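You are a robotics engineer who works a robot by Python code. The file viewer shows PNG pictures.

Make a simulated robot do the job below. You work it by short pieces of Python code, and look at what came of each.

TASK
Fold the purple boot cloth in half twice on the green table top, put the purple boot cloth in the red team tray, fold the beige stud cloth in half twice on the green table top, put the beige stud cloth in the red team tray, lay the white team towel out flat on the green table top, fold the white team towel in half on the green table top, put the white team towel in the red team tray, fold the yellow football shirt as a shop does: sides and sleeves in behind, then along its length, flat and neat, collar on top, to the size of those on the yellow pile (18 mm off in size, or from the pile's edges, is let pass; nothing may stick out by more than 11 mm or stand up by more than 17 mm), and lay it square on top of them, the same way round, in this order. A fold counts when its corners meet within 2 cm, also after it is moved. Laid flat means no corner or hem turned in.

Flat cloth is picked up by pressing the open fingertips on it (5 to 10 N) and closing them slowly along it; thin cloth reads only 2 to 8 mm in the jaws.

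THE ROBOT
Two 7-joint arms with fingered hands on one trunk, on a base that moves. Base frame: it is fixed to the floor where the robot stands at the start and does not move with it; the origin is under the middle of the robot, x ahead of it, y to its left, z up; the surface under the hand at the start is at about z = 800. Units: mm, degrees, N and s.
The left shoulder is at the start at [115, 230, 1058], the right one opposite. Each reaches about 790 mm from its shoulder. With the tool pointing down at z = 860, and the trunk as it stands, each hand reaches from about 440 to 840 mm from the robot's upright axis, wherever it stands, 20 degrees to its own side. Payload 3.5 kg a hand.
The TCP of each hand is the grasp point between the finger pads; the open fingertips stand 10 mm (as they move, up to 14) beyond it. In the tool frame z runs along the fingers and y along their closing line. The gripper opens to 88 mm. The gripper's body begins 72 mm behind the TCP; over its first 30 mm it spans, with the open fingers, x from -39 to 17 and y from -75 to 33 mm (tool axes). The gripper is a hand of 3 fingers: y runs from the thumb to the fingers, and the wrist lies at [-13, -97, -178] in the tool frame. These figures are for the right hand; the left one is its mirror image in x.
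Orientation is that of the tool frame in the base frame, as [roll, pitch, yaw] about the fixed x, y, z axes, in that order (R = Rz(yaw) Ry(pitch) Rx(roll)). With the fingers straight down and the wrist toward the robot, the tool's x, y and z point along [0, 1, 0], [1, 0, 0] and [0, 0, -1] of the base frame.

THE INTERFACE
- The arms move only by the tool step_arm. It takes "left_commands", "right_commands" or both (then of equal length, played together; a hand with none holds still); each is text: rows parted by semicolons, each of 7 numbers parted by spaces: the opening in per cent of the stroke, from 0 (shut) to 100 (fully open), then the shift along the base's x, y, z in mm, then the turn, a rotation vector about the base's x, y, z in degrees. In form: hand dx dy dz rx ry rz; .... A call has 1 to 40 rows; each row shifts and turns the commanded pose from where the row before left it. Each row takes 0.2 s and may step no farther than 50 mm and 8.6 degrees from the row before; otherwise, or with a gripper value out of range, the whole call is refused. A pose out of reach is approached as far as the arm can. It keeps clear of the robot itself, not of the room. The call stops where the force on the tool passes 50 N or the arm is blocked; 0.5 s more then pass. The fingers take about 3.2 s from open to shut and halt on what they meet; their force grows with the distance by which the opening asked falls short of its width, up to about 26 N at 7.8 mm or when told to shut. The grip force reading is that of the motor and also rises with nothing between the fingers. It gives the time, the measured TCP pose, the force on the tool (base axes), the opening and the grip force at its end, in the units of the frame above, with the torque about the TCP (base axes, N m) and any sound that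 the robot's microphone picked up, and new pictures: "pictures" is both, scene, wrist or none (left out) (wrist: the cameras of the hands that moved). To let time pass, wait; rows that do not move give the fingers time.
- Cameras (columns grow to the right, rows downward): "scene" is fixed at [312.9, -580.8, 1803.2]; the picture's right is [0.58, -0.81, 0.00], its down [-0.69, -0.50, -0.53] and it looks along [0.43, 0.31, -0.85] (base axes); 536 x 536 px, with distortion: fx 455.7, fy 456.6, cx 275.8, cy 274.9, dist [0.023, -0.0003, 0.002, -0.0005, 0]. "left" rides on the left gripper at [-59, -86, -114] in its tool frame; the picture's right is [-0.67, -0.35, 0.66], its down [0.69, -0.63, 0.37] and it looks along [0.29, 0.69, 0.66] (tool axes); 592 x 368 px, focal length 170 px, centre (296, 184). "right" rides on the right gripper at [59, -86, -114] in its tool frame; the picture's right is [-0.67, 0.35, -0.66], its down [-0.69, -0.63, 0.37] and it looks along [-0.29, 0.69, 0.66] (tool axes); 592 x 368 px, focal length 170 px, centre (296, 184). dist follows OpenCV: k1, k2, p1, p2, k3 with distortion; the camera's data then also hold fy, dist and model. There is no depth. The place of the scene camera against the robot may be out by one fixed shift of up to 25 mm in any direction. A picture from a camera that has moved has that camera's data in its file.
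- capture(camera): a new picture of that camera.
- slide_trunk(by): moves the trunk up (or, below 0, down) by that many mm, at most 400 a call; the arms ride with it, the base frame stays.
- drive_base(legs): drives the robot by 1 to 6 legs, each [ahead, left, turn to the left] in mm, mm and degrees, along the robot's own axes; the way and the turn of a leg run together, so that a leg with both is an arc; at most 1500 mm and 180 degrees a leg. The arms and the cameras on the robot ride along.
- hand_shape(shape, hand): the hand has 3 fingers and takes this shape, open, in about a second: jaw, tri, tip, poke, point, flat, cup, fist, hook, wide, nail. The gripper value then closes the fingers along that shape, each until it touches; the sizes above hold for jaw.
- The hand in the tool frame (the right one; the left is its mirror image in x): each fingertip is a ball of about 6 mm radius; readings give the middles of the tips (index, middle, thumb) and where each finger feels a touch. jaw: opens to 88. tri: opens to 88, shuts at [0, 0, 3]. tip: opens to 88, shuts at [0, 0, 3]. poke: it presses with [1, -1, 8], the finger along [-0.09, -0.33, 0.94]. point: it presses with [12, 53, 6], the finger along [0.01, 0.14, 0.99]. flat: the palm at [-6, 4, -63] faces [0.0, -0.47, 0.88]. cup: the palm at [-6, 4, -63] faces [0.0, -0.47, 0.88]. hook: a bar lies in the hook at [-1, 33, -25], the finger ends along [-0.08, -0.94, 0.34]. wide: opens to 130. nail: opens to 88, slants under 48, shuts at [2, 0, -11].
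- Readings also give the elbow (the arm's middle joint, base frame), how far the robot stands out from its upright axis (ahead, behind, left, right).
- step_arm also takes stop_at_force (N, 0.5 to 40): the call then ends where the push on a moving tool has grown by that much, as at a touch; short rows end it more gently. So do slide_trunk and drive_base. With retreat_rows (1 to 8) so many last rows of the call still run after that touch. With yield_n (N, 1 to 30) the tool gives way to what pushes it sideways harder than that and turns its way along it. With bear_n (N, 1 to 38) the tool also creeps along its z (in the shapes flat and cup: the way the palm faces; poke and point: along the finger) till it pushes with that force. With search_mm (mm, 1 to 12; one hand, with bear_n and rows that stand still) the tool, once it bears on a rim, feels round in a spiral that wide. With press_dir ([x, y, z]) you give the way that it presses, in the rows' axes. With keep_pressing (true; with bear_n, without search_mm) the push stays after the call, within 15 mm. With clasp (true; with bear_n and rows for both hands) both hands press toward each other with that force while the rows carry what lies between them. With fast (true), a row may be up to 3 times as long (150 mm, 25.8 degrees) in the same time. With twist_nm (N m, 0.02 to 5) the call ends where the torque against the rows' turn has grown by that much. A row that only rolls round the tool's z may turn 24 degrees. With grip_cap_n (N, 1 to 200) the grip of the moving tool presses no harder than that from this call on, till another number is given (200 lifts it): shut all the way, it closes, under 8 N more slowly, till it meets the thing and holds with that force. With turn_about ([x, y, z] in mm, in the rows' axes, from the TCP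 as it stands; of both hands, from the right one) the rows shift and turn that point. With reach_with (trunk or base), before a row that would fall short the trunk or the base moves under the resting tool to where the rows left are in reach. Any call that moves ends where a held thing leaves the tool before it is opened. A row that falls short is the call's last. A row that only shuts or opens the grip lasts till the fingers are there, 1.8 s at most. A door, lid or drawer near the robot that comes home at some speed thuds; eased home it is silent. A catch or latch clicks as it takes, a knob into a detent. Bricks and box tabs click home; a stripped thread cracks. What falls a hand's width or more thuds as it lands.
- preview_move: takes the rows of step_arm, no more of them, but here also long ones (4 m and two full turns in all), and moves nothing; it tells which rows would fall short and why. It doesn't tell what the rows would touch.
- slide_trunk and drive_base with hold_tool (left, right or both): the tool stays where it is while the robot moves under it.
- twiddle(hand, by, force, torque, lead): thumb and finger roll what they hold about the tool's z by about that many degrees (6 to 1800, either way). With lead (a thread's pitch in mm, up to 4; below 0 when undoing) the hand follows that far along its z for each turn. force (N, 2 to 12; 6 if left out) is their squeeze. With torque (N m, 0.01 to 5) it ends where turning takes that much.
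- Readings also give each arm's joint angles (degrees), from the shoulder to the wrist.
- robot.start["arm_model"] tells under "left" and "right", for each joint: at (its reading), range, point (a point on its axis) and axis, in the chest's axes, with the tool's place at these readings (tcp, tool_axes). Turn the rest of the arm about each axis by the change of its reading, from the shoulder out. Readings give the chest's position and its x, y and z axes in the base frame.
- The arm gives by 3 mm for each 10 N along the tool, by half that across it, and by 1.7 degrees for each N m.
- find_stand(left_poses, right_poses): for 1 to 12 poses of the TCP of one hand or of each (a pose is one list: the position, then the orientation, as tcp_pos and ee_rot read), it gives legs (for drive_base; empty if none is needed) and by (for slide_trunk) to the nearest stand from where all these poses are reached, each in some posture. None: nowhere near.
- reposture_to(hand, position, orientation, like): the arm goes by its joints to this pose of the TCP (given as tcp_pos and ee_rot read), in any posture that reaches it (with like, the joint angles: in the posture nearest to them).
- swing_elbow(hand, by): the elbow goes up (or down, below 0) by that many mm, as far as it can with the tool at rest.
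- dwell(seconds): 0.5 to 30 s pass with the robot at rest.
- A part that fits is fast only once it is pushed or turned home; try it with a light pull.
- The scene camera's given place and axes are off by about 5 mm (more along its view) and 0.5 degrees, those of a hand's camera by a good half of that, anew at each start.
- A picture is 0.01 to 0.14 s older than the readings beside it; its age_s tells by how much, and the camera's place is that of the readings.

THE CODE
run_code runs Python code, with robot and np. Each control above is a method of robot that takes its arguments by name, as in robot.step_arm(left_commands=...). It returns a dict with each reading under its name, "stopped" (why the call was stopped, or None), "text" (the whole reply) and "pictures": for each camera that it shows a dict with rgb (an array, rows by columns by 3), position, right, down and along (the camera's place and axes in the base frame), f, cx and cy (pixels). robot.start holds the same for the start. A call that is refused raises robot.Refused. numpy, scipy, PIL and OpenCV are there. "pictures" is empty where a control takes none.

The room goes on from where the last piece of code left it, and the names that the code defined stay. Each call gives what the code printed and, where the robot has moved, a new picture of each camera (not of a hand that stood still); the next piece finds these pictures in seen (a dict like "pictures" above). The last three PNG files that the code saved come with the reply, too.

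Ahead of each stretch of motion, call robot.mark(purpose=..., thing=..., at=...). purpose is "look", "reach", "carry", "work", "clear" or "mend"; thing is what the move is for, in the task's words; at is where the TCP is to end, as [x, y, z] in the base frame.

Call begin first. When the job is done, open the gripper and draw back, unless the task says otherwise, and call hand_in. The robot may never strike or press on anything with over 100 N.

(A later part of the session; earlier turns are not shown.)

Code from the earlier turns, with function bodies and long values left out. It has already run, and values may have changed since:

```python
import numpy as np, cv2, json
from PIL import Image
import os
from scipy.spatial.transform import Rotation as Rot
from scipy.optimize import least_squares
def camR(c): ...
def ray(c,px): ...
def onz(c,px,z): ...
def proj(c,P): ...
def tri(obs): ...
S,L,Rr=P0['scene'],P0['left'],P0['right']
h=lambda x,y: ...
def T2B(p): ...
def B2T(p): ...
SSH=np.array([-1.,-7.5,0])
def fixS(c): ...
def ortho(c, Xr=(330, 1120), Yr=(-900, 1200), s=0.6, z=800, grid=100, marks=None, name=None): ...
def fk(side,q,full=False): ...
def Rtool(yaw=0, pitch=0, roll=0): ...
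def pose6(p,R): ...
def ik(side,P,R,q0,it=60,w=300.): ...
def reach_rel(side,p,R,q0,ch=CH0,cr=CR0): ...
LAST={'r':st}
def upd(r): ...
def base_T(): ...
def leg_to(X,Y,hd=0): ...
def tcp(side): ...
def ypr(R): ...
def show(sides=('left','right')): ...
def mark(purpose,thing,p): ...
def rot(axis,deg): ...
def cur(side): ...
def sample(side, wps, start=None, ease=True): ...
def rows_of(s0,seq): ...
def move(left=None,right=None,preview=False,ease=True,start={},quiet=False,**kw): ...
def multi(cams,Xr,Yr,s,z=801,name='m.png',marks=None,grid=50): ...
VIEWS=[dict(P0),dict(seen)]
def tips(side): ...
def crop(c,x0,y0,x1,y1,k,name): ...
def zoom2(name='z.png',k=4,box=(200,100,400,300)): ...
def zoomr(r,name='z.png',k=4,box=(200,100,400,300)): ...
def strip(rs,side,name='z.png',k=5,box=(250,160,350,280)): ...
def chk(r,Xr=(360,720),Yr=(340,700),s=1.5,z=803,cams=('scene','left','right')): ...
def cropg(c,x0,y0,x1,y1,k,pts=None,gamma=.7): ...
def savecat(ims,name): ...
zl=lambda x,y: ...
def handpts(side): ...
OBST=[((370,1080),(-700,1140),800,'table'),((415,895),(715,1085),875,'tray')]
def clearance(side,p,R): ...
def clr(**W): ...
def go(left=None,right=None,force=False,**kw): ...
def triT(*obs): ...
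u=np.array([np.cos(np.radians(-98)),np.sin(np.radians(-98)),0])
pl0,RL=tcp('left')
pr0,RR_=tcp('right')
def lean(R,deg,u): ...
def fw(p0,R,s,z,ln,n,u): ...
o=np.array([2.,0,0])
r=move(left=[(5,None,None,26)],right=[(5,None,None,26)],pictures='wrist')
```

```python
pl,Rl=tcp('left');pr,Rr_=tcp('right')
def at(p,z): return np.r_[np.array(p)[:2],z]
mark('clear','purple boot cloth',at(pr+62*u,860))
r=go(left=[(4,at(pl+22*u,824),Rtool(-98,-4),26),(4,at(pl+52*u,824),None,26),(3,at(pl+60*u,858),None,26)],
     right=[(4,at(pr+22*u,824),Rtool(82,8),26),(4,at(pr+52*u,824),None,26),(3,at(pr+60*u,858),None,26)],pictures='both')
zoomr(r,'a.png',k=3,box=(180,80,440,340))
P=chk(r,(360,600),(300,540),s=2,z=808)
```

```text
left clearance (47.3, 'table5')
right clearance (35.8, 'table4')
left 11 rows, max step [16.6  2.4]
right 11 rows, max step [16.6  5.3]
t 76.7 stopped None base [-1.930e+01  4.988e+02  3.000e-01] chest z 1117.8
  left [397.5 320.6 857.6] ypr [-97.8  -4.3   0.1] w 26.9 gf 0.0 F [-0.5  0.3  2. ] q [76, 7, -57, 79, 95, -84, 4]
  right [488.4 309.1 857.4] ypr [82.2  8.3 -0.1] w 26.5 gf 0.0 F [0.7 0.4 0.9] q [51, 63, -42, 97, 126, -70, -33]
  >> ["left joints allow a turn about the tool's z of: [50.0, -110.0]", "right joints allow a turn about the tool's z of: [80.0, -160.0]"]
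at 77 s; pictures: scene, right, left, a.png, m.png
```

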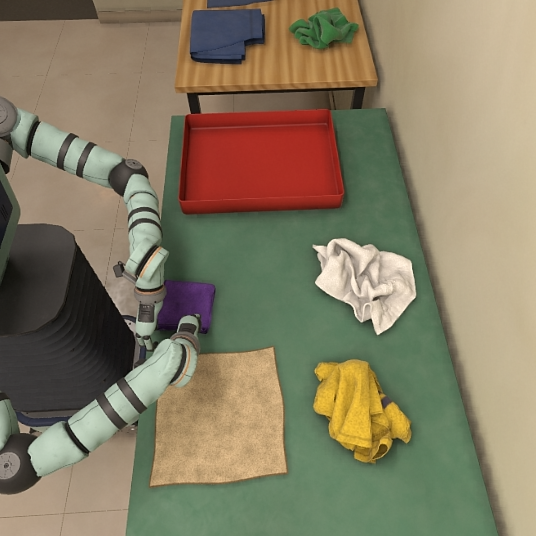

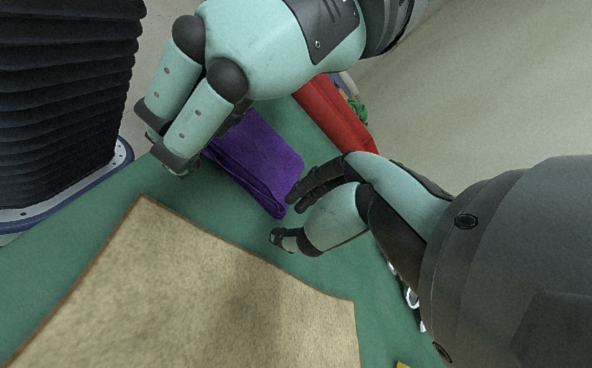

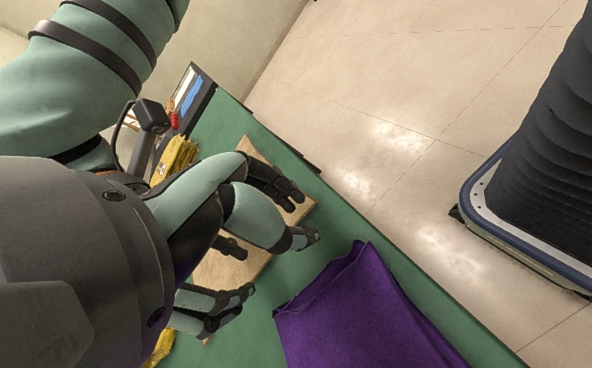

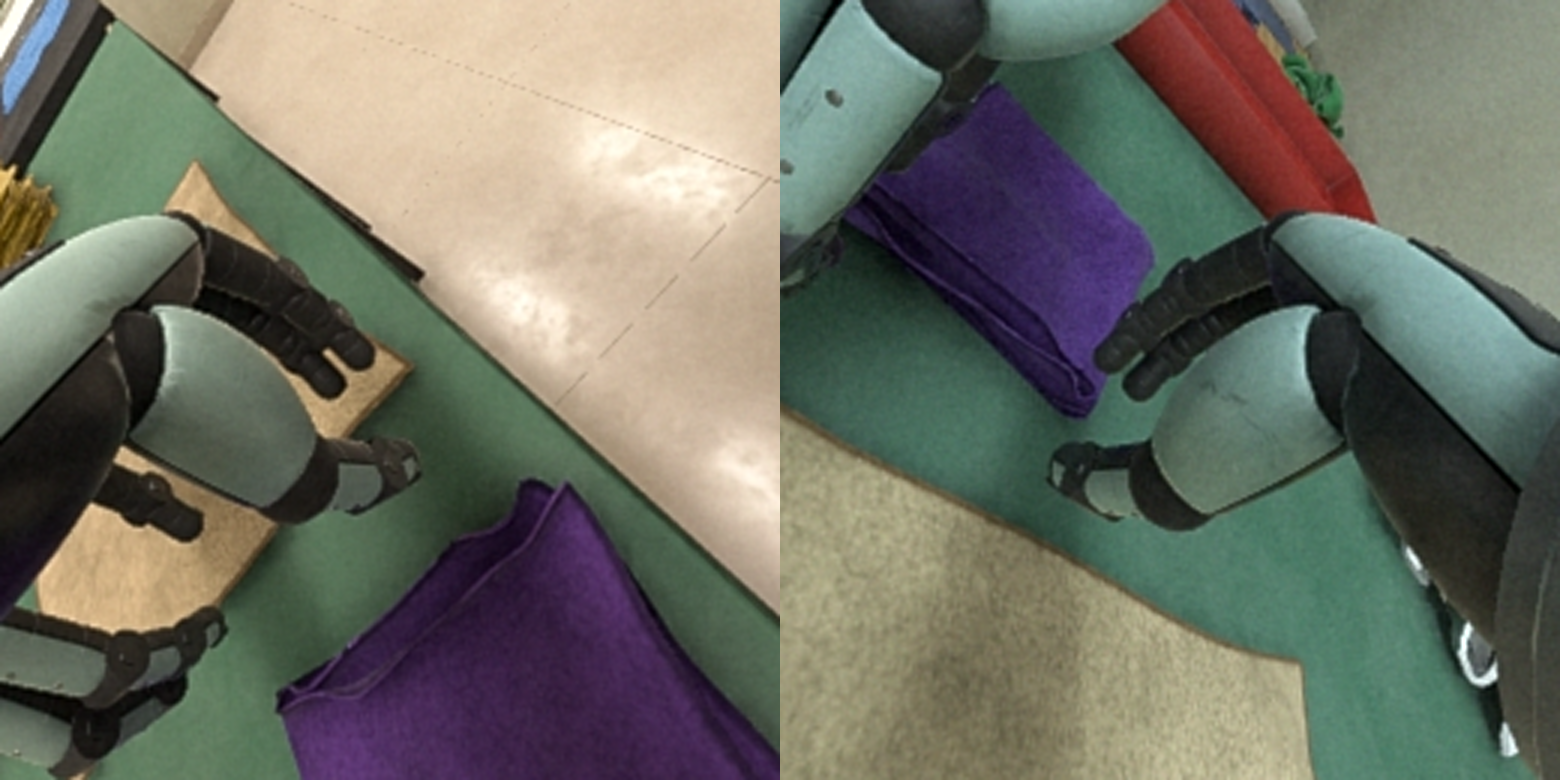

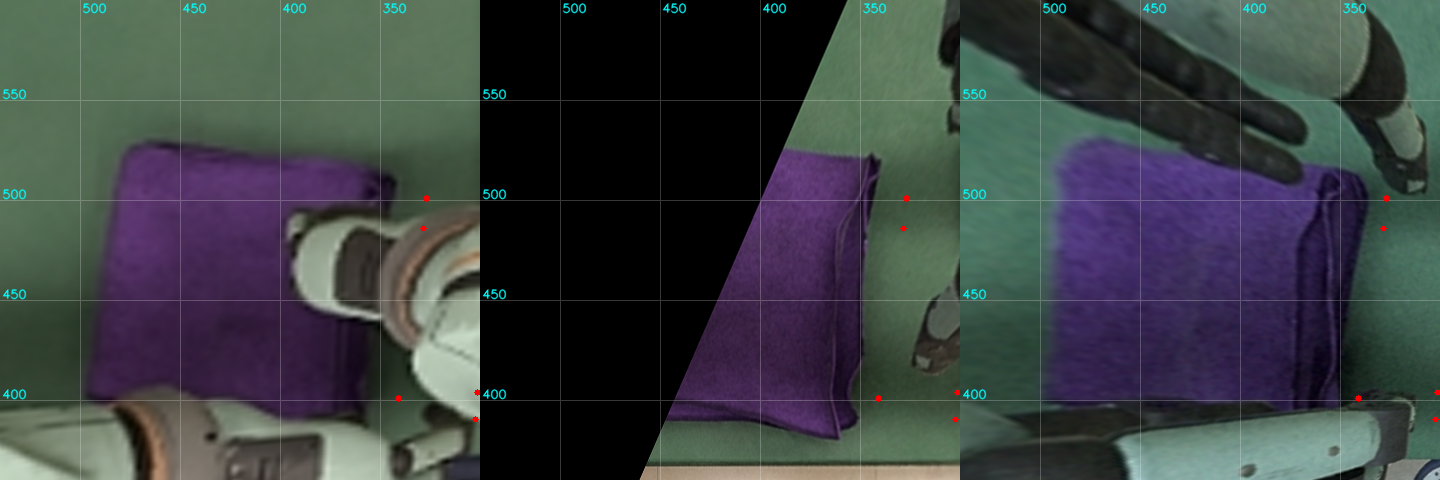

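```python
VIEWS.append(dict(seen));V=VIEWS[-1]
OBST[1]=((425,885),(710,1090),858,'tray')
RgL=Rtool(-98,15)
mark('reach','purple boot cloth',[464,478,850])
r=go(left=[(4,[425,390,885],Rtool(-98,5),42),(5,[464,478,852],RgL,42)],pictures='both')
N=dict(r['pictures']);N['right']=robot.capture(camera='right')['pictures']['right']
savecat([cropg(V['left'],325,230,395,300,8),cropg(N['right'],165,105,235,175,8),cropg(N['scene'],148,300,188,340,14)],'a.png')
savecat([cropg(N['left'],230,120,420,330,5),cropg(N['right'],165,70,315,230,5)],'b.png')
```

```text
left clearance (71.2, 'table4')
left 9 rows, max step [26.7  2.3]
t 78.8 stopped None base [-1.930e+01  4.988e+02  3.000e-01] chest z 1117.2
  left [464.2 479.  852.2] ypr [-98.3  15.4   0.2] w 41.0 gf 0.2 F [ 0.4 -0.1  2.8] q [56, 28, -38, 88, 113, -82, -27]
  >> ["left joints allow a turn about the tool's z of: [210.0, -140.0]"]
at 79 s; pictures: scene, left, a.png, b.png
```

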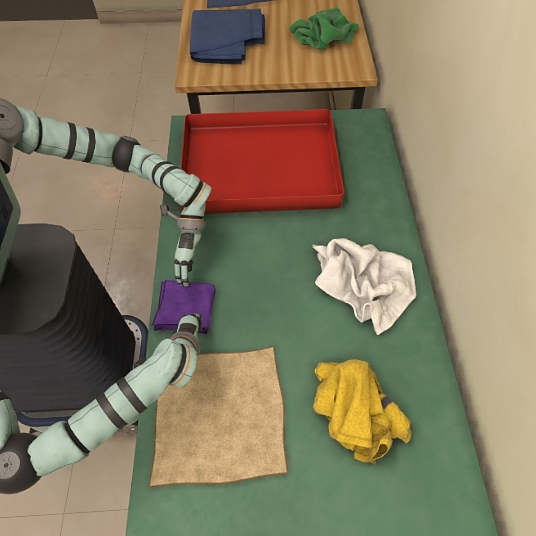

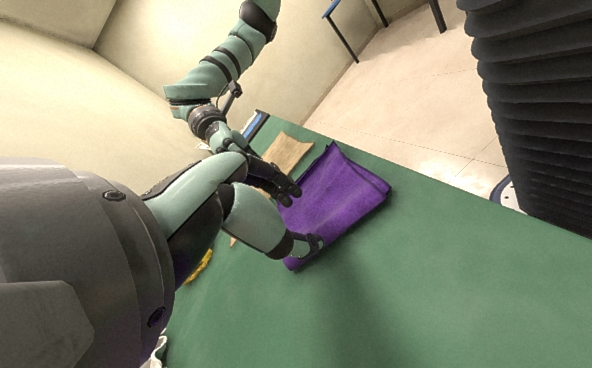

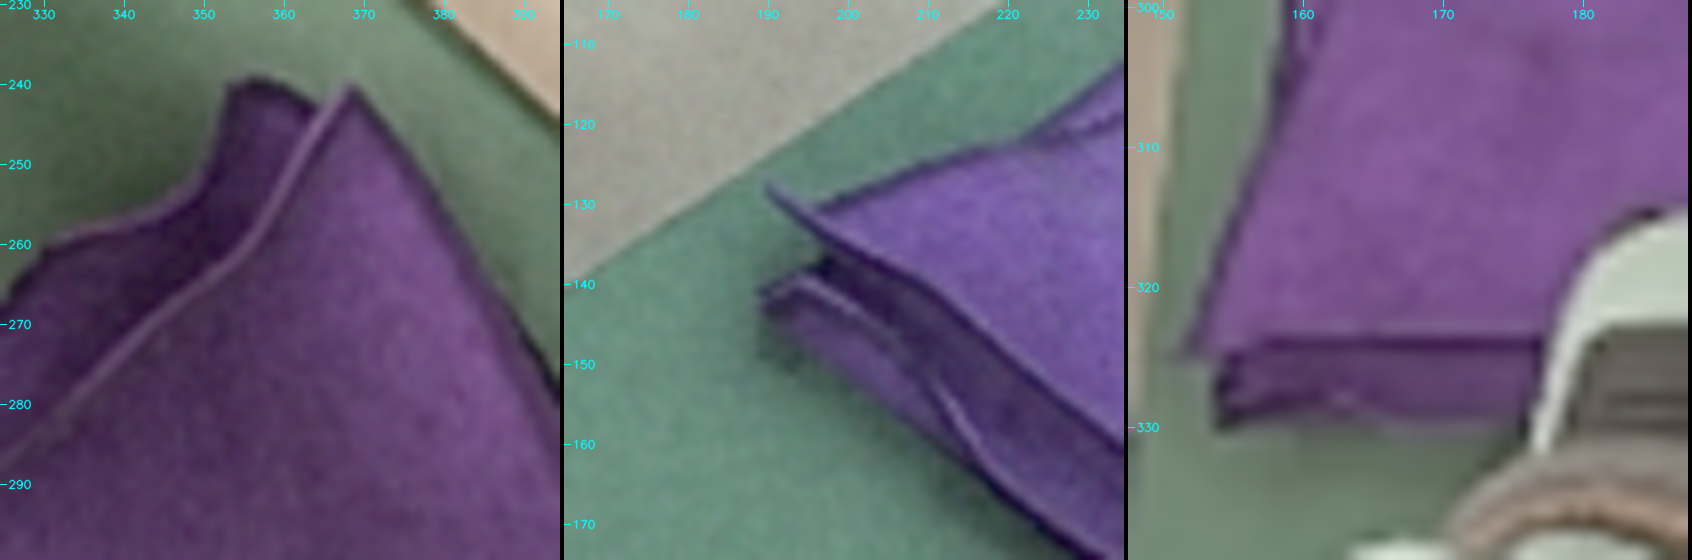

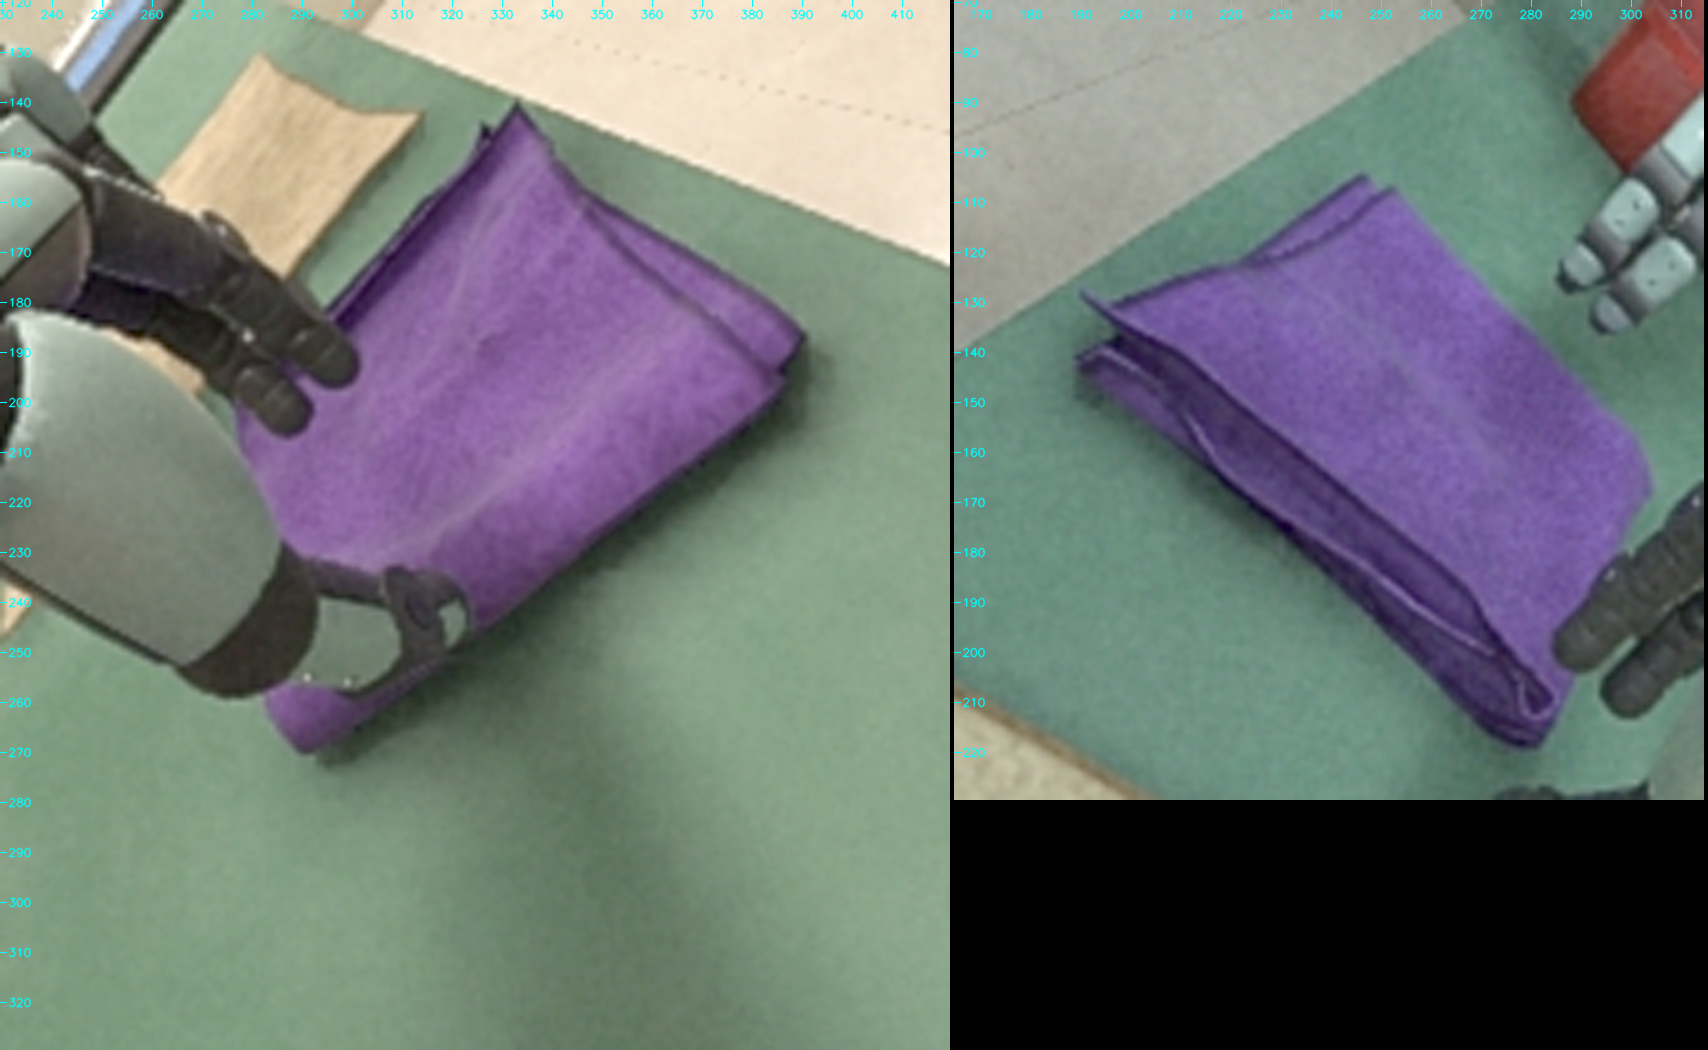

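```python
print('top',triT((V['left'],(368,240)),(N['left'],(333,140)),(N['right'],(190,128)),(N['scene'],(151.5,325))))
print('3rd',triT((V['left'],(354,240)),(N['left'],(326,144)),(N['right'],(194,139))))
print('bot',triT((N['right'],(189,143)),(N['scene'],(154,330))), B2T(onz(N['right'],(189,143),803)),B2T(onz(fixS(N['scene']),(154,330),803)))
print('spine near',triT((N['left'],(391,186)),(N['right'],(247,104))))
P=chk(r,(360,560),(320,540),s=2.4,z=808)
```

```text
top ([379.0, 363.0, 816.9], [[0.5, 0.6], [0.5, -0.1], [4.8, 1.0], [-1.3, 1.3]])
3rd ([387.7, 352.7, 816.4], [[-0.5, -1.4], [1.0, -0.6], [2.6, 1.2]])
bot ([381.5, 364.6, 792.8], [[0.7, 0.8], [-0.4, -0.1]]) [[382.67831924 355.90178061 803.        ]] [[385.27666635 359.46484122 803.        ]]
spine near ([393.0, 489.7, 809.2], [[1.6, -2.1], [0.9, 1.2]])
at 79 s; pictures: m.png
```

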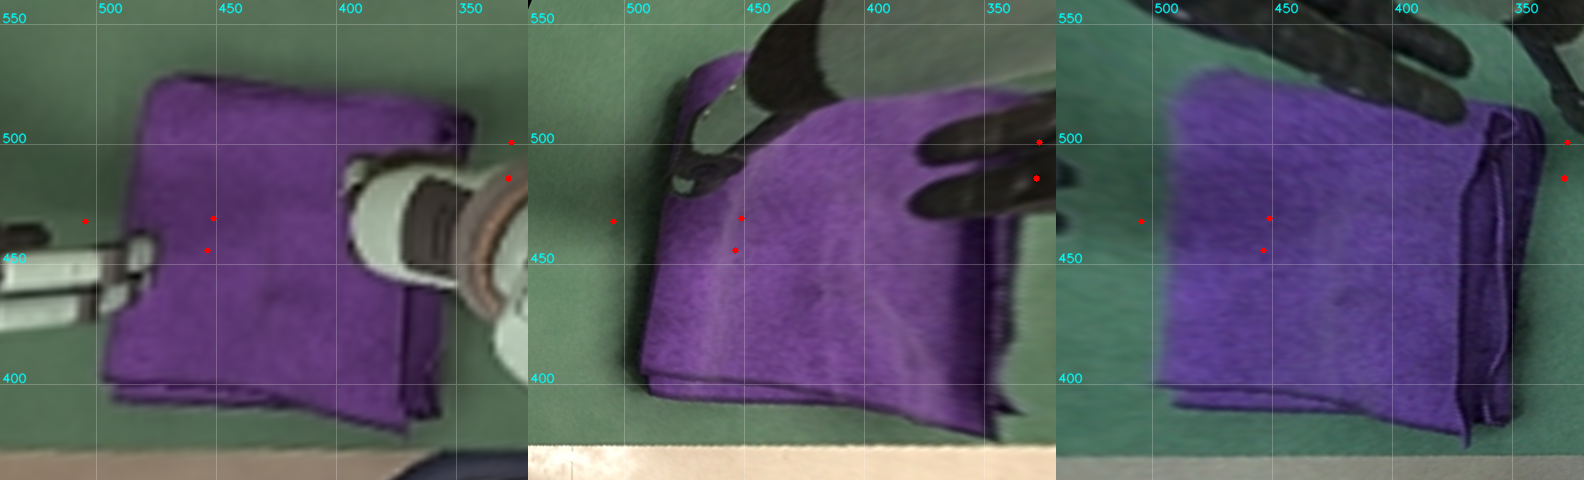

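```python
mark('work','purple boot cloth',[392,349,816])
r=go(right=[(5,[398,356,846],None,26),(4,[391,350,815.5],None,26),(1,None,None,26),(3,[400,335,845],None,26),(4,[440,290,880],Rtool(70,8),26)],pictures='both')
N=dict(r['pictures']);N['left']=robot.capture(camera='left')['pictures']['left']
savecat([cropg(N['left'],300,125,360,185,8),cropg(N['right'],200,120,320,230,6),cropg(N['scene'],148,300,188,340,14)],'a.png')
```

```text
right clearance (39.9, 'table4')
right 17 rows, max step [29.5  3.1]
t 82.8 stopped None base [-1.930e+01  4.988e+02  3.000e-01] chest z 1117.2
  right [440.4 289.9 879.9] ypr [69.6  8.   0.1] w 26.5 gf 0.1 F [ 0.7 -0.8  0.5] q [43, 76, -38, 115, 116, -56, -18]
  >> ["right joints allow a turn about the tool's z of: [110.0, -240.0]"]
at 83 s; pictures: scene, right, a.png
```

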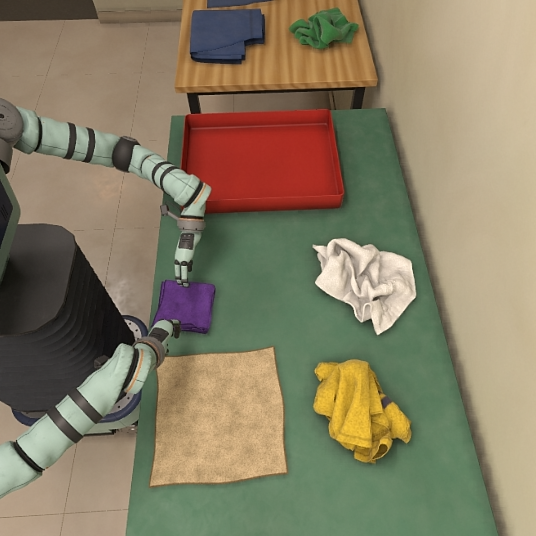

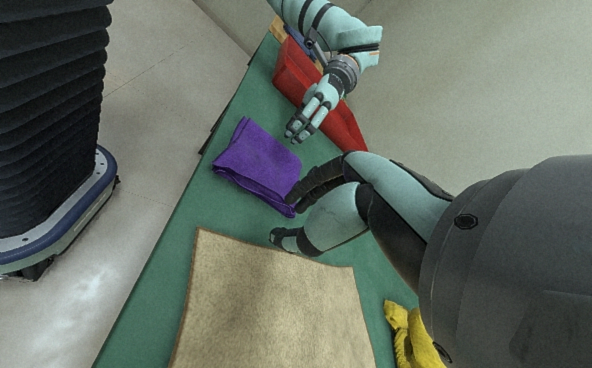

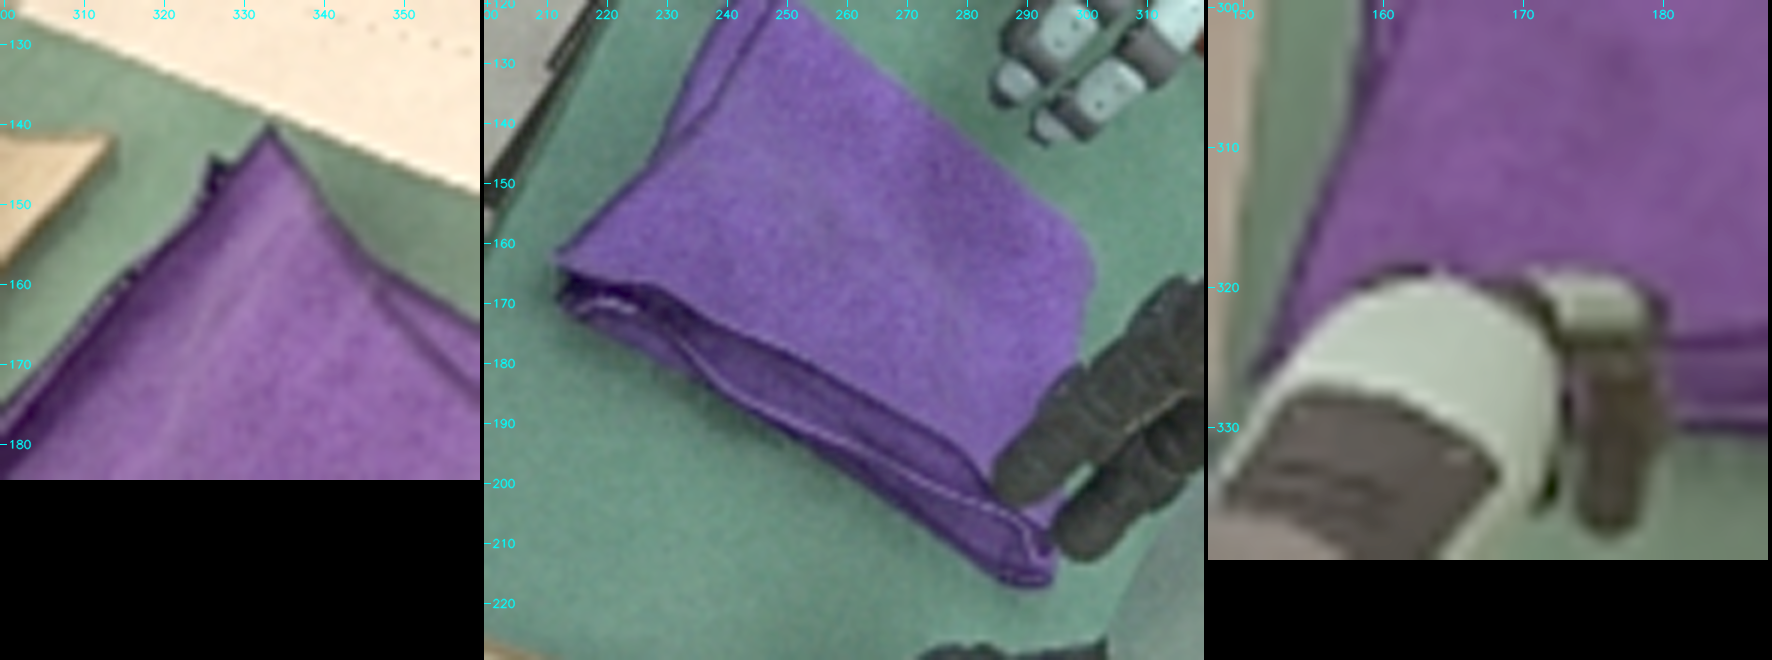

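```python
import glob
fs=sorted(glob.glob('pics/*'),key=os.path.getmtime);print(len(fs),fs[-40:])
```

```text
334 ['pics/040_scene.png', 'pics/088_right.json', 'pics/083_right.png', 'pics/096_scene.json', 'pics/055_scene.json', 'pics/056_scene.json', 'pics/005_left.png', 'pics/050_left.json', 'pics/097_left.json', 'pics/072_scene.json', 'pics/091_scene.json', 'pics/027_left.json', 'pics/059_left.json', 'pics/003_right.json', 'pics/041_right.png', 'pics/027_right.png', 'pics/034_scene.json', 'pics/096_right.json', 'pics/016_left.png', 'pics/056_left.png', 'pics/098_right.json', 'pics/068_scene.json', 'pics/013_right.png', 'pics/022_right.json', 'pics/098_scene.png', 'pics/003_left.png', 'pics/069_scene.png', 'pics/021_left.png', 'pics/020_right.png', 'pics/072_right.png', 'pics/092_right.json', 'pics/001_scene.json', 'pics/060_left.png', 'pics/046_right.json', 'pics/000_right.json', 'pics/043_scene.png', 'pics/077_left.json', 'pics/069_right.png', 'pics/084_left.png', 'pics/017_right.png']
at 83 s; pictures: none, as the robot has not moved
```

```python
print(open('pics/091_scene.json').read()[:600])
def loadpic(n,cam):
    j=json.load(open(f'pics/{n:03d}_{cam}.json'));j={k:(np.array(v) if isinstance(v,list) else v) for k,v in j.items()}
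    j['rgb']=np.array(Image.open(f'pics/{n:03d}_{cam}.png').convert('RGB'));return j
for f in sorted(glob.glob('pics/*_left.json'))[-22:]:
    j=json.load(open(f));print(f,B2T(j['position']).round())
```

```text
{"position": [312.9, -580.8, 1803.2], "right": [0.584, -0.8117, 0.0], "down": [-0.6889, -0.4957, -0.5289], "along": [0.4293, 0.3089, -0.8487], "f": 455.7, "cx": 275.8, "cy": 274.9, "fy": 456.6, "dist": [0.023, -0.0003, 0.002, -0.0005, 0], "model": "radial", "age_s": 0.106}
pics/064_left.json [312. 685. 944.]
pics/065_left.json [312. 685. 944.]
pics/068_left.json [316. 704. 945.]
pics/069_left.json [316. 704. 945.]
pics/071_left.json [395. 722. 955.]
pics/072_left.json [395. 722. 955.]
pics/075_left.json [393. 718. 924.]
pics/076_left.json [391. 708. 920.]
pics/077_left.json [390. 704. 920.]
pics/078_left.json [390. 704. 920.]
pics/080_left.json [ 371.  564. 1021.]
pics/081_left.json [ 371.  564. 1021.]
pics/083_left.json [355. 445. 956.]
pics/084_left.json [355. 445. 956.]
pics/085_left.json [355. 445. 956.]
pics/086_left.json [355. 445. 956.]
pics/088_left.json [350. 405. 977.]
pics/089_left.json [350. 405. 977.]
pics/091_left.json [423. 600. 939.]
pics/093_left.json [423. 600. 939.]
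pics/097_left.json [423. 599. 939.]
pics/098_left.json [423. 599. 939.]
at 83 s; pictures: none, as the robot has not moved
```

```python
a=loadpic(81,'left');b=loadpic(84,'right');c=loadpic(78,'scene')
savecat([cropg(a,290,152,335,200,12,gamma=.6),cropg(b,125,115,200,175,9,gamma=.5),cropg(c,150,312,178,336,20,gamma=.6)],'a.png')
savecat([ortho(a,(370,450),(340,420),7,805,10),ortho(b,(370,450),(340,420),7,805,10)],'b.png')
```

```text
at 83 s; pictures: a.png, b.png
```

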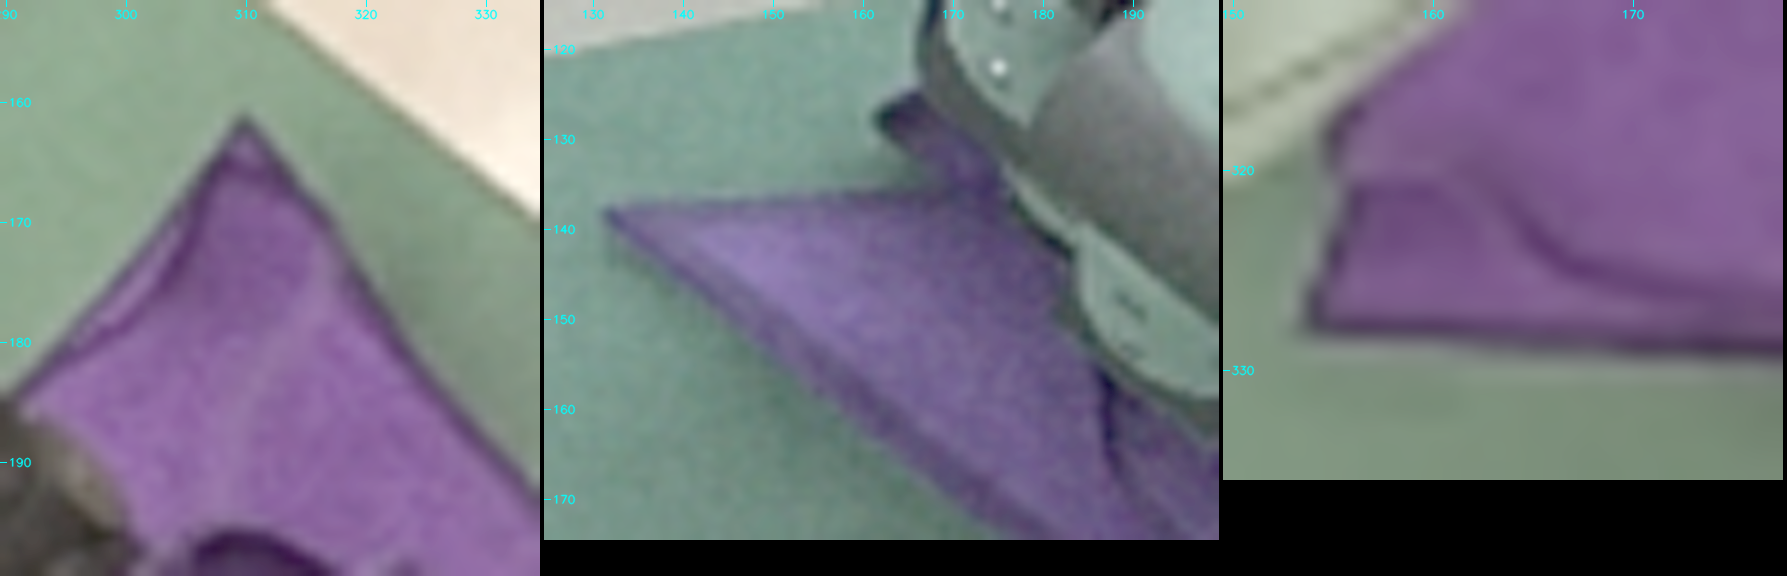

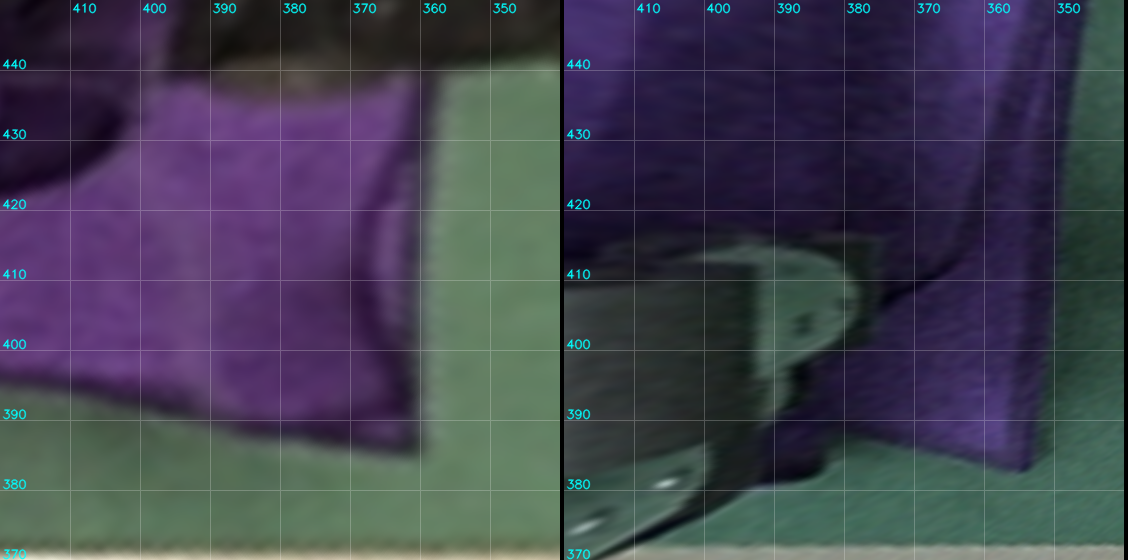

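```python
print(triT((a,(309,165)),(c,(152.3,320))))
Rv=Rtool(48,48)
pv=np.array([412,312,850.])
print('cam',pv+Rv@np.array([59,-86,-114]))
mark('look','purple boot cloth',pv)
r=go(right=[(6,pv,Rv,26)],pictures='wrist')
N=r['pictures'];u0=proj(N['right'],T2B([385,362,808]))[0].astype(int);print(u0)
savecat([cropg(N['right'],u0[0]-40,u0[1]-45,u0[0]+70,u0[1]+55,9,gamma=.5)],'a.png')
```

```text
([386.6, 377.8, 820.9], [[0.7, -1.8], [1.3, -0.3]])
cam [272.96143118 245.75614187 862.37043413]
right clearance (37.4, 'table4')
right 6 rows, max step [11.3  7.5]
t 84.5 stopped None base [-1.930e+01  4.988e+02  3.000e-01] chest z 1117.3
  right [410.7 312.  850.4] ypr [47.9 48.1  0.1] w 26.5 gf 0.1 F [-1.2 -0.6  1.2] q [-3, 48, -10, 122, 117, -23, -63]
  >> ["right joints allow a turn about the tool's z of: [10.0, -340.0]"]
[211 205]
at 84 s; pictures: scene, right, a.png
```

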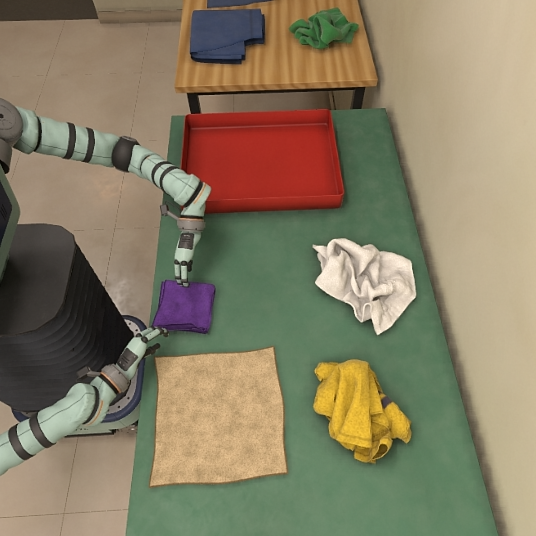

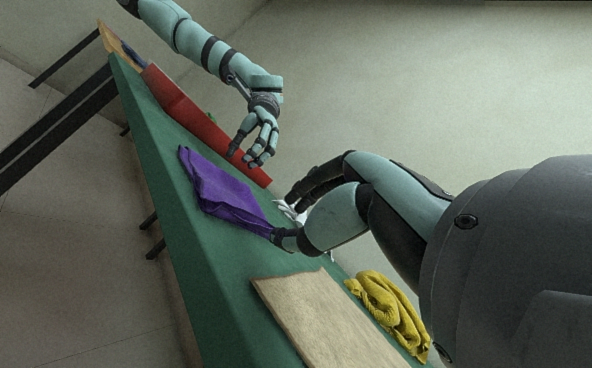

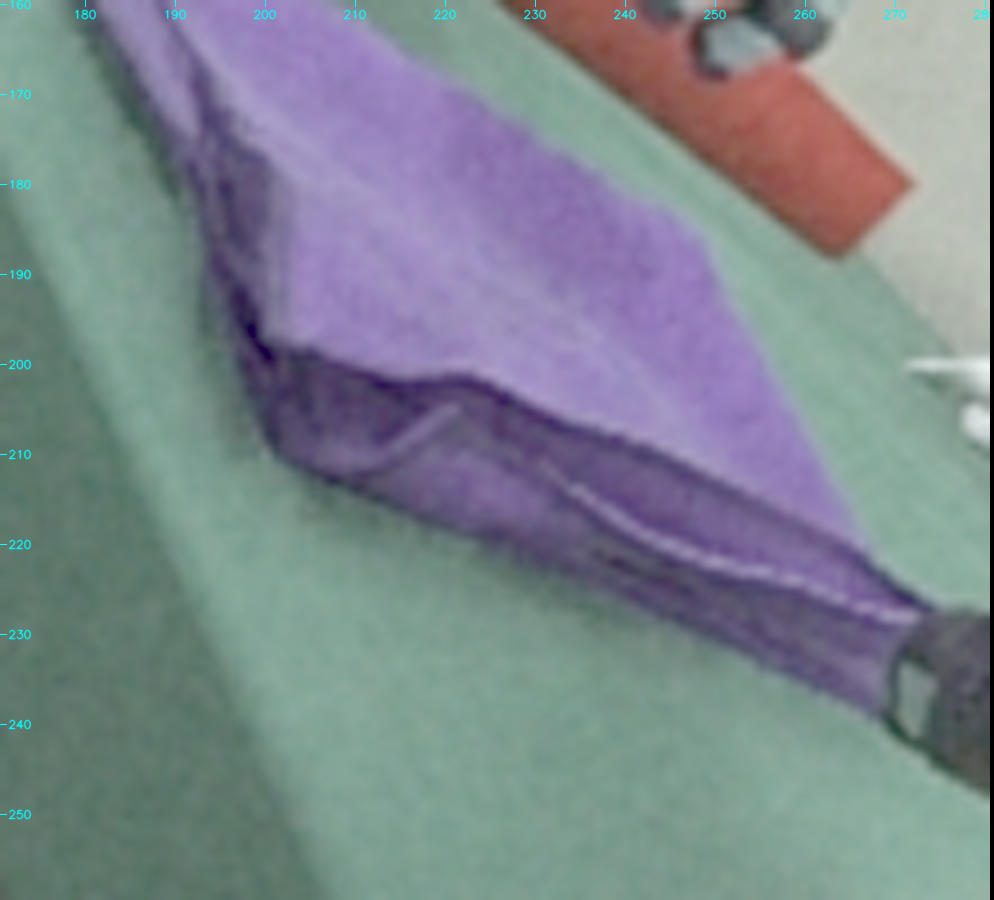

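```python
def avgcap(cam,n=8):
    cs=[robot.capture(camera=cam)['pictures'][cam] for _ in range(n)]
    c=dict(cs[0]);c['rgb']=np.mean([x['rgb'] for x in cs],0).round().astype(np.uint8);return c
c=avgcap('right',12)
def enh(c,x0,y0,x1,y1,k,lo=0,hi=120,pts=None):
    d=dict(c);d['rgb']=np.clip((c['rgb'].astype(float)-lo)*255/(hi-lo),0,255).astype(np.uint8)
    return cropg(d,x0,y0,x1,y1,k,pts,gamma=.8)
savecat([enh(c,178,160,250,230,14,pts=[[386.6,377.8,820.9],[384,358,803],[379,363,818],[388,353,812],[385,368,808]])],'a.png')
```

```text
at 84 s; pictures: a.png
```

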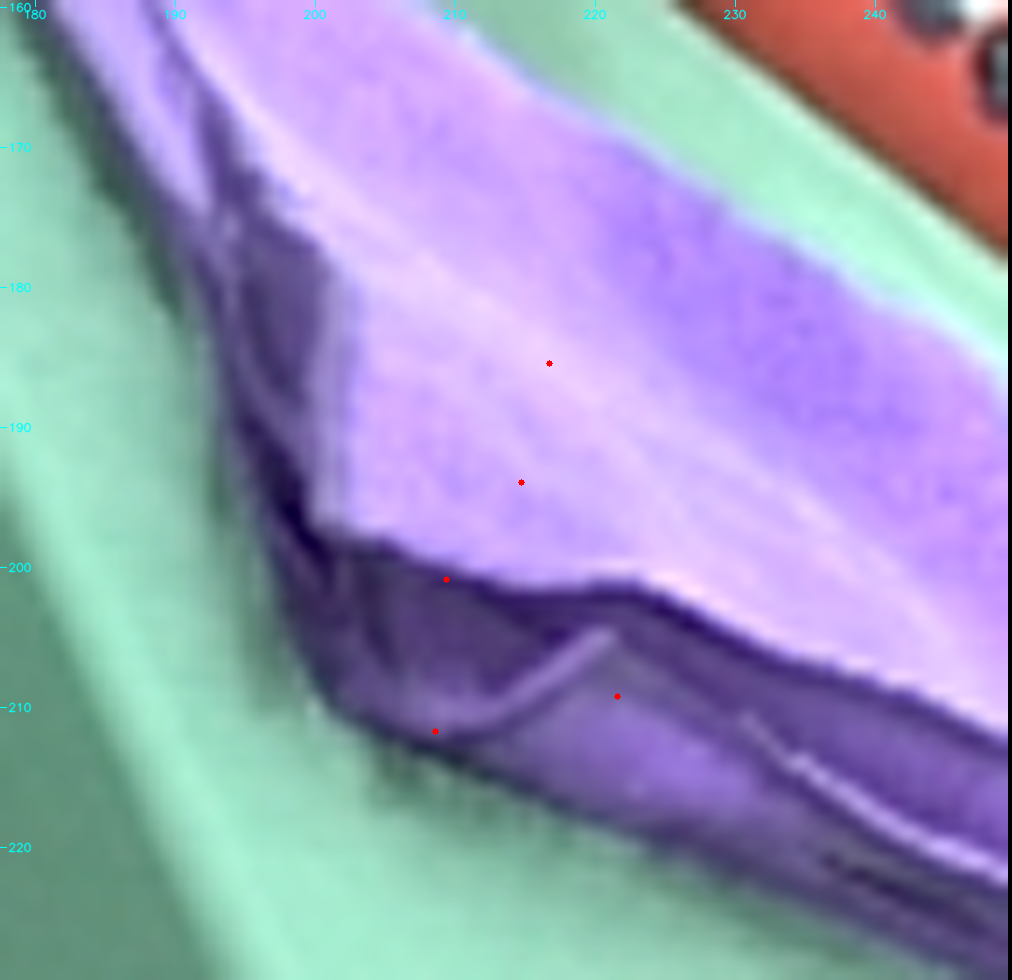

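```python
from scipy.spatial import cKDTree
from scipy.ndimage import map_coordinates, gaussian_filter
from skimage import measure
```

```text
Traceback (most recent call last):
  File "code49", line 4, in <module>
    from skimage import measure
ModuleNotFoundError: No module named 'skimage'
at 84 s; pictures: none, as the robot has not moved
```

```python
def edgepts(c,kind):
    im=gaussian_filter(c['rgb'].astype(float),(.6,.6,0));R,G,B=im[...,0],im[...,1],im[...,2];s=R+G+B+1
    gr=(G-R)/s
    green=(gr>.05)&((G-B)/s>.01)&(s>90)
    if kind=='beige': m=((R-B)/s>.075)&((R-G)/s>-.005)&((R-G)/s<.12)&((G-B)/s<.2)&(s>200)
    else: m=((B-G)/s>.1)&((R-G)/s>.03)
    m=cv2.morphologyEx(m.astype(np.uint8),cv2.MORPH_CLOSE,np.ones((3,3)))
    cs,_=cv2.findContours(m,cv2.RETR_EXTERNAL,cv2.CHAIN_APPROX_NONE);out=[]
    for k in cs:
        if cv2.contourArea(k)<400: continue
        k=k[:,0].astype(float);t=np.roll(k,-3,0)-np.roll(k,3,0);t/=np.linalg.norm(t,axis=1,keepdims=True)+1e-9;n=np.c_[-t[:,1],t[:,0]]
        ss=np.arange(-2,6.01,.25);q=k[:,None]+n[:,None]*ss[None,:,None]
        f=map_coordinates(G-R,[q[...,1],q[...,0]],order=1,mode='nearest');g=map_coordinates(green.astype(float),[q[...,1],q[...,0]],order=1,mode='constant')
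        for i in range(len(k)):
            if g[i,-8:].min()<.9 or not(6<k[i,0]<im.shape[1]-7 and 6<k[i,1]<im.shape[0]-7): continue
            lo,hi=f[i,:12].min(),f[i,-6:].mean();j=np.where(f[i]<(lo+hi)/2)[0]
            if len(j)==0 or j[-1]>=len(ss)-1: continue
            j=j[-1];a=((lo+hi)/2-f[i,j])/(f[i,j+1]-f[i,j]+1e-9);out.append(k[i]+n[i]*(ss[j]+.25*a))
    return np.array(out).reshape(-1,2)
CAL={'left':np.zeros(6),'right':np.zeros(6),'scene':np.r_[0,0,0,0,0,0.]}
def applycal(c,v):
    R=camR(c);d=dict(c);R2=Rot.from_rotvec(np.radians(v[:3])).as_matrix()@R
    d['right'],d['down'],d['along']=R2;d['position']=np.array(c['position'],float)+v[3:]@R;d['fixed']=True;return d
DATA=[];seenpos=set()
for f in sorted(glob.glob('pics/*.json'),reverse=True):
    n=int(f[5:f.index('_')]);cam=f[f.index('_')+1:-5]
    if cam=='scene' and n not in (0,5,6,7): continue
    c=loadpic(n,cam);key=(cam,tuple(np.round(c['position']/3)))
    if key in seenpos and cam!='scene': continue
    seenpos.add(key)
    for kind,box in (('beige',(375,705,-5,322)),('purple',(375,705,330,665))):
        if kind=='purple' and n>13: continue
        e=edgepts(c,kind)
        if len(e)==0: continue
        P=B2T(onz(fixS(c),e,802));ok=(P[:,0]>box[0])&(P[:,0]<box[1])&(P[:,1]>box[2])&(P[:,1]<box[3])&(ray(c,e)[:,2]<-.3)
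        if ok.sum()>30: DATA.append((cam,n,kind,c,e[ok]))
print([(d[0][0],d[1],d[2][0],len(d[4])) for d in DATA])
```

```text
[('r', 113, 'b', 72), ('l', 101, 'b', 41), ('r', 98, 'b', 263), ('r', 94, 'b', 383), ('l', 89, 'b', 69), ('r', 86, 'b', 265), ('l', 86, 'b', 79), ('l', 81, 'b', 66), ('l', 72, 'b', 38), ('l', 62, 'b', 58), ('l', 60, 'b', 107), ('l', 53, 'b', 57), ('r', 44, 'b', 77), ('l', 37, 'b', 80), ('r', 32, 'b', 241), ('l', 32, 'b', 33), ('l', 30, 'b', 50), ('l', 29, 'b', 48), ('l', 27, 'b', 81), ('r', 20, 'b', 222), ('l', 20, 'b', 87), ('r', 18, 'b', 122), ('r', 16, 'b', 278), ('l', 16, 'b', 44), ('r', 13, 'b', 252), ('r', 13, 'p', 457), ('l', 13, 'b', 103), ('l', 13, 'p', 457), ('r', 11, 'b', 315), ('r', 11, 'p', 427), ('l', 11, 'b', 378), ('l', 11, 'p', 391), ('s', 7, 'b', 514), ('s', 7, 'p', 393), ('s', 5, 'b', 514), ('s', 5, 'p', 393), ('r', 3, 'b', 471), ('r', 3, 'p', 299), ('l', 3, 'b', 388), ('l', 3, 'p', 360), ('s', 0, 'b', 448), ('s', 0, 'p', 393)]
at 84 s; pictures: none, as the robot has not moved
```

```python
REF={d[2]:d for d in DATA if d[0]=='scene' and d[1]==7}
from scipy.ndimage import gaussian_filter1d
def resid(x,detail=False):
    cal={'left':x[0:6],'right':x[6:12],'scene':x[12:18]};z=802+x[18];ref={}
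    for k,d in REF.items():
        P=onz(applycal(d[3],cal['scene']),d[4],z)[:,:2];P=gaussian_filter1d(P,1.2,axis=0,mode='wrap')
        t=np.roll(P,-2,0)-np.roll(P,2,0);t/=np.linalg.norm(t,axis=1,keepdims=True);ref[k]=(cKDTree(P),P,np.c_[-t[:,1],t[:,0]])
    out=[]
    for cam,n,kind,c,e in DATA:
        if cam=='scene': continue
        cc=applycal(c,cal[cam]);e=e[::3];P=onz(cc,e,z);tr,Q,Nn=ref[kind];_,j=tr.query(P[:,:2]);dd=((P[:,:2]-Q[j])*Nn[j]).sum(1)
        px=np.linalg.norm(proj(cc,P+np.c_[Nn[j],np.zeros(len(j))])-e,axis=1)
        dist=np.linalg.norm(P-cc['position'],axis=1);sg=np.sqrt(1.0+(dist/170*.35/np.abs(ray(cc,e)[:,2]))**2)
        out.append(dd/sg*.35)
        if detail: print(cam,n,kind,np.median(np.abs(dd)).round(1),end=' | ')
    pri=np.r_[x[0:3]/.4,x[3:6]/3,x[6:9]/.4,x[9:12]/3,x[12:15]/.5,x[15:18]/15,x[18]/1]
    return np.r_[np.concatenate(out),pri]
x0=np.zeros(19);x0[15:18]=camR(S)@SSH
resid(x0,True);print()
sol=least_squares(resid,x0,loss='soft_l1',f_scale=.5,x_scale=np.r_[([.3]*3+[3]*3)*3,1],diff_step=None,max_nfev=30)
print(sol.x.round(2));resid(sol.x,True)
```

```text
right 113 beige 5.5 | left 101 beige 15.9 | right 98 beige 3.1 | right 94 beige 4.1 | left 89 beige 7.4 | right 86 beige 5.3 | left 86 beige 1.9 | left 81 beige 2.3 | left 72 beige 22.4 | left 62 beige 12.1 | left 60 beige 11.4 | left 53 beige 15.7 | right 44 beige 5.5 | left 37 beige 17.7 | right 32 beige 6.3 | left 32 beige 17.2 | left 30 beige 15.8 | left 29 beige 15.7 | left 27 beige 16.6 | right 20 beige 6.9 | left 20 beige 19.2 | right 18 beige 6.3 | right 16 beige 6.0 | left 16 beige 17.3 | right 13 beige 6.3 | right 13 purple 5.2 | left 13 beige 15.6 | left 13 purple 5.5 | right 11 beige 1.5 | right 11 purple 1.2 | left 11 beige 6.3 | left 11 purple 4.4 | right 3 beige 3.1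 | right 3 purple 2.1 | left 3 beige 1.6 | left 3 purple 3.3 | 
[ 6.000e-02 -3.300e-01 -1.000e-01  1.960e+00  7.500e-01  2.300e-01
  1.900e-01 -1.000e-02 -2.300e-01  2.190e+00 -2.600e-01  2.650e+00
  4.100e-01 -5.000e-02 -1.200e-01  9.590e+00 -2.910e+00 -1.766e+01
  7.600e-01]
right 113 beige 1.5 | left 101 beige 1.4 | right 98 beige 0.3 | right 94 beige 0.2 | left 89 beige 0.7 | right 86 beige 0.2 | left 86 beige 0.6 | left 81 beige 0.6 | left 72 beige 3.2 | left 62 beige 3.2 | left 60 beige 2.5 | left 53 beige 0.6 | right 44 beige 0.4 | left 37 beige 1.6 | right 32 beige 0.2 | left 32 beige 1.6 | left 30 beige 2.1 | left 29 beige 2.3 | left 27 beige 0.7 | right 20 beige 0.6 | left 20 beige 2.7 | right 18 beige 0.2 | right 16 beige 0.3 | left 16 beige 1.9 | right 13 beige 0.2 | right 13 purple 0.4 | left 13 beige 0.6 | left 13 purple 1.1 | right 11 beige 0.4 | right 11 purple 0.5 | left 11 beige 0.5 | left 11 purple 0.3 | right 3 beige 0.3 | right 3 purple 0.9 | left 3 beige 0.2 | left 3 purple 0.5 |
at 84 s; pictures: none, as the robot has not moved
```

```python
CAL={'left':sol.x[0:6],'right':sol.x[6:12],'scene':sol.x[12:18]}
def fixS(c):
    if c.get('fixed'): return c
    name='scene' if c['rgb'].shape[0]==536 else c['name']
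    return applycal(c,CAL[name])
def C(d): return {k:fixS({**v,'name':k}) for k,v in d.items()}
def upd(r):
    LAST['r']={**LAST['r'],**{k:v for k,v in r.items() if k!='pictures'}}
    r['pictures']=C(r.get('pictures') or {}); return r
def cap(cam): return C(robot.capture(camera=cam)['pictures'])[cam]
def avgcap(cam,n=6):
    cs=[cap(cam) for _ in range(n)];c=dict(cs[-1]);c['rgb']=np.mean([x['rgb'] for x in cs],0).round().astype(np.uint8);return c
def lp(n,cam): return fixS({**loadpic(n,cam),'name':cam})
def chk(r,Xr=(360,720),Yr=(340,700),s=1.5,z=803,cams=('scene','left','right'),grid=50,name='m.png'):
    mk=list(tips('left'))+list(tips('right'))
    ps={k:cap(k) for k in cams}
    multi([ps[k] for k in cams],Xr,Yr,s,z=z,marks=mk,grid=grid,name=name); return ps
def onT(c,px,z): return B2T(onz(fixS(c),px,z)).round(1)
c=avgcap('right',10);l=avgcap('left',6);s_=avgcap('scene',6);r98=lp(98,'right');l89=lp(89,'left');r94=lp(94,'right')
print('top',triT((c,(200.5,197)),(l,(333,140)),(r98,(211.5,162.5)),(s_,(151.5,325))))
print('bot',triT((c,(201,210)),(r98,(212,169))),onT(c,(201,210),803),onT(s_,(154,330),803))
print('3rd',triT((c,(208,211.5)),(l,(326,144)),(r98,(215,172))))
print('2nd free',triT((lp(81,'left'),(309,165)),(lp(78,'scene'),(152.3,320))), onT(lp(81,'left'),(309.7,161.5),803),onT(lp(84,'right'),(131.5,138),803))
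savecat([enh(c,178,160,250,230,11),enh(r98,200,145,260,200,12),cropg(s_,148,310,178,340,14)],'a.png')
```

```text
top ([378.7, 365.4, 811.6], [[3.5, 0.9], [1.0, 1.5], [0.5, -1.8], [-1.1, 0.6]])
bot ([383.9, 362.7, 801.2], [[0.1, 0.2], [-0.0, -0.2]]) [[380.9 359.7 803. ]] [[386.1 357.3 803. ]]
3rd ([385.6, 353.1, 809.6], [[5.8, -0.6], [2.3, 0.3], [-1.1, -0.1]])
2nd free ([385.8, 378.4, 816.2], [[0.6, -1.6], [1.2, -0.2]]) [[384.3 363.6 803. ]] [[383.6 361.1 803. ]]
at 84 s; pictures: a.png
```

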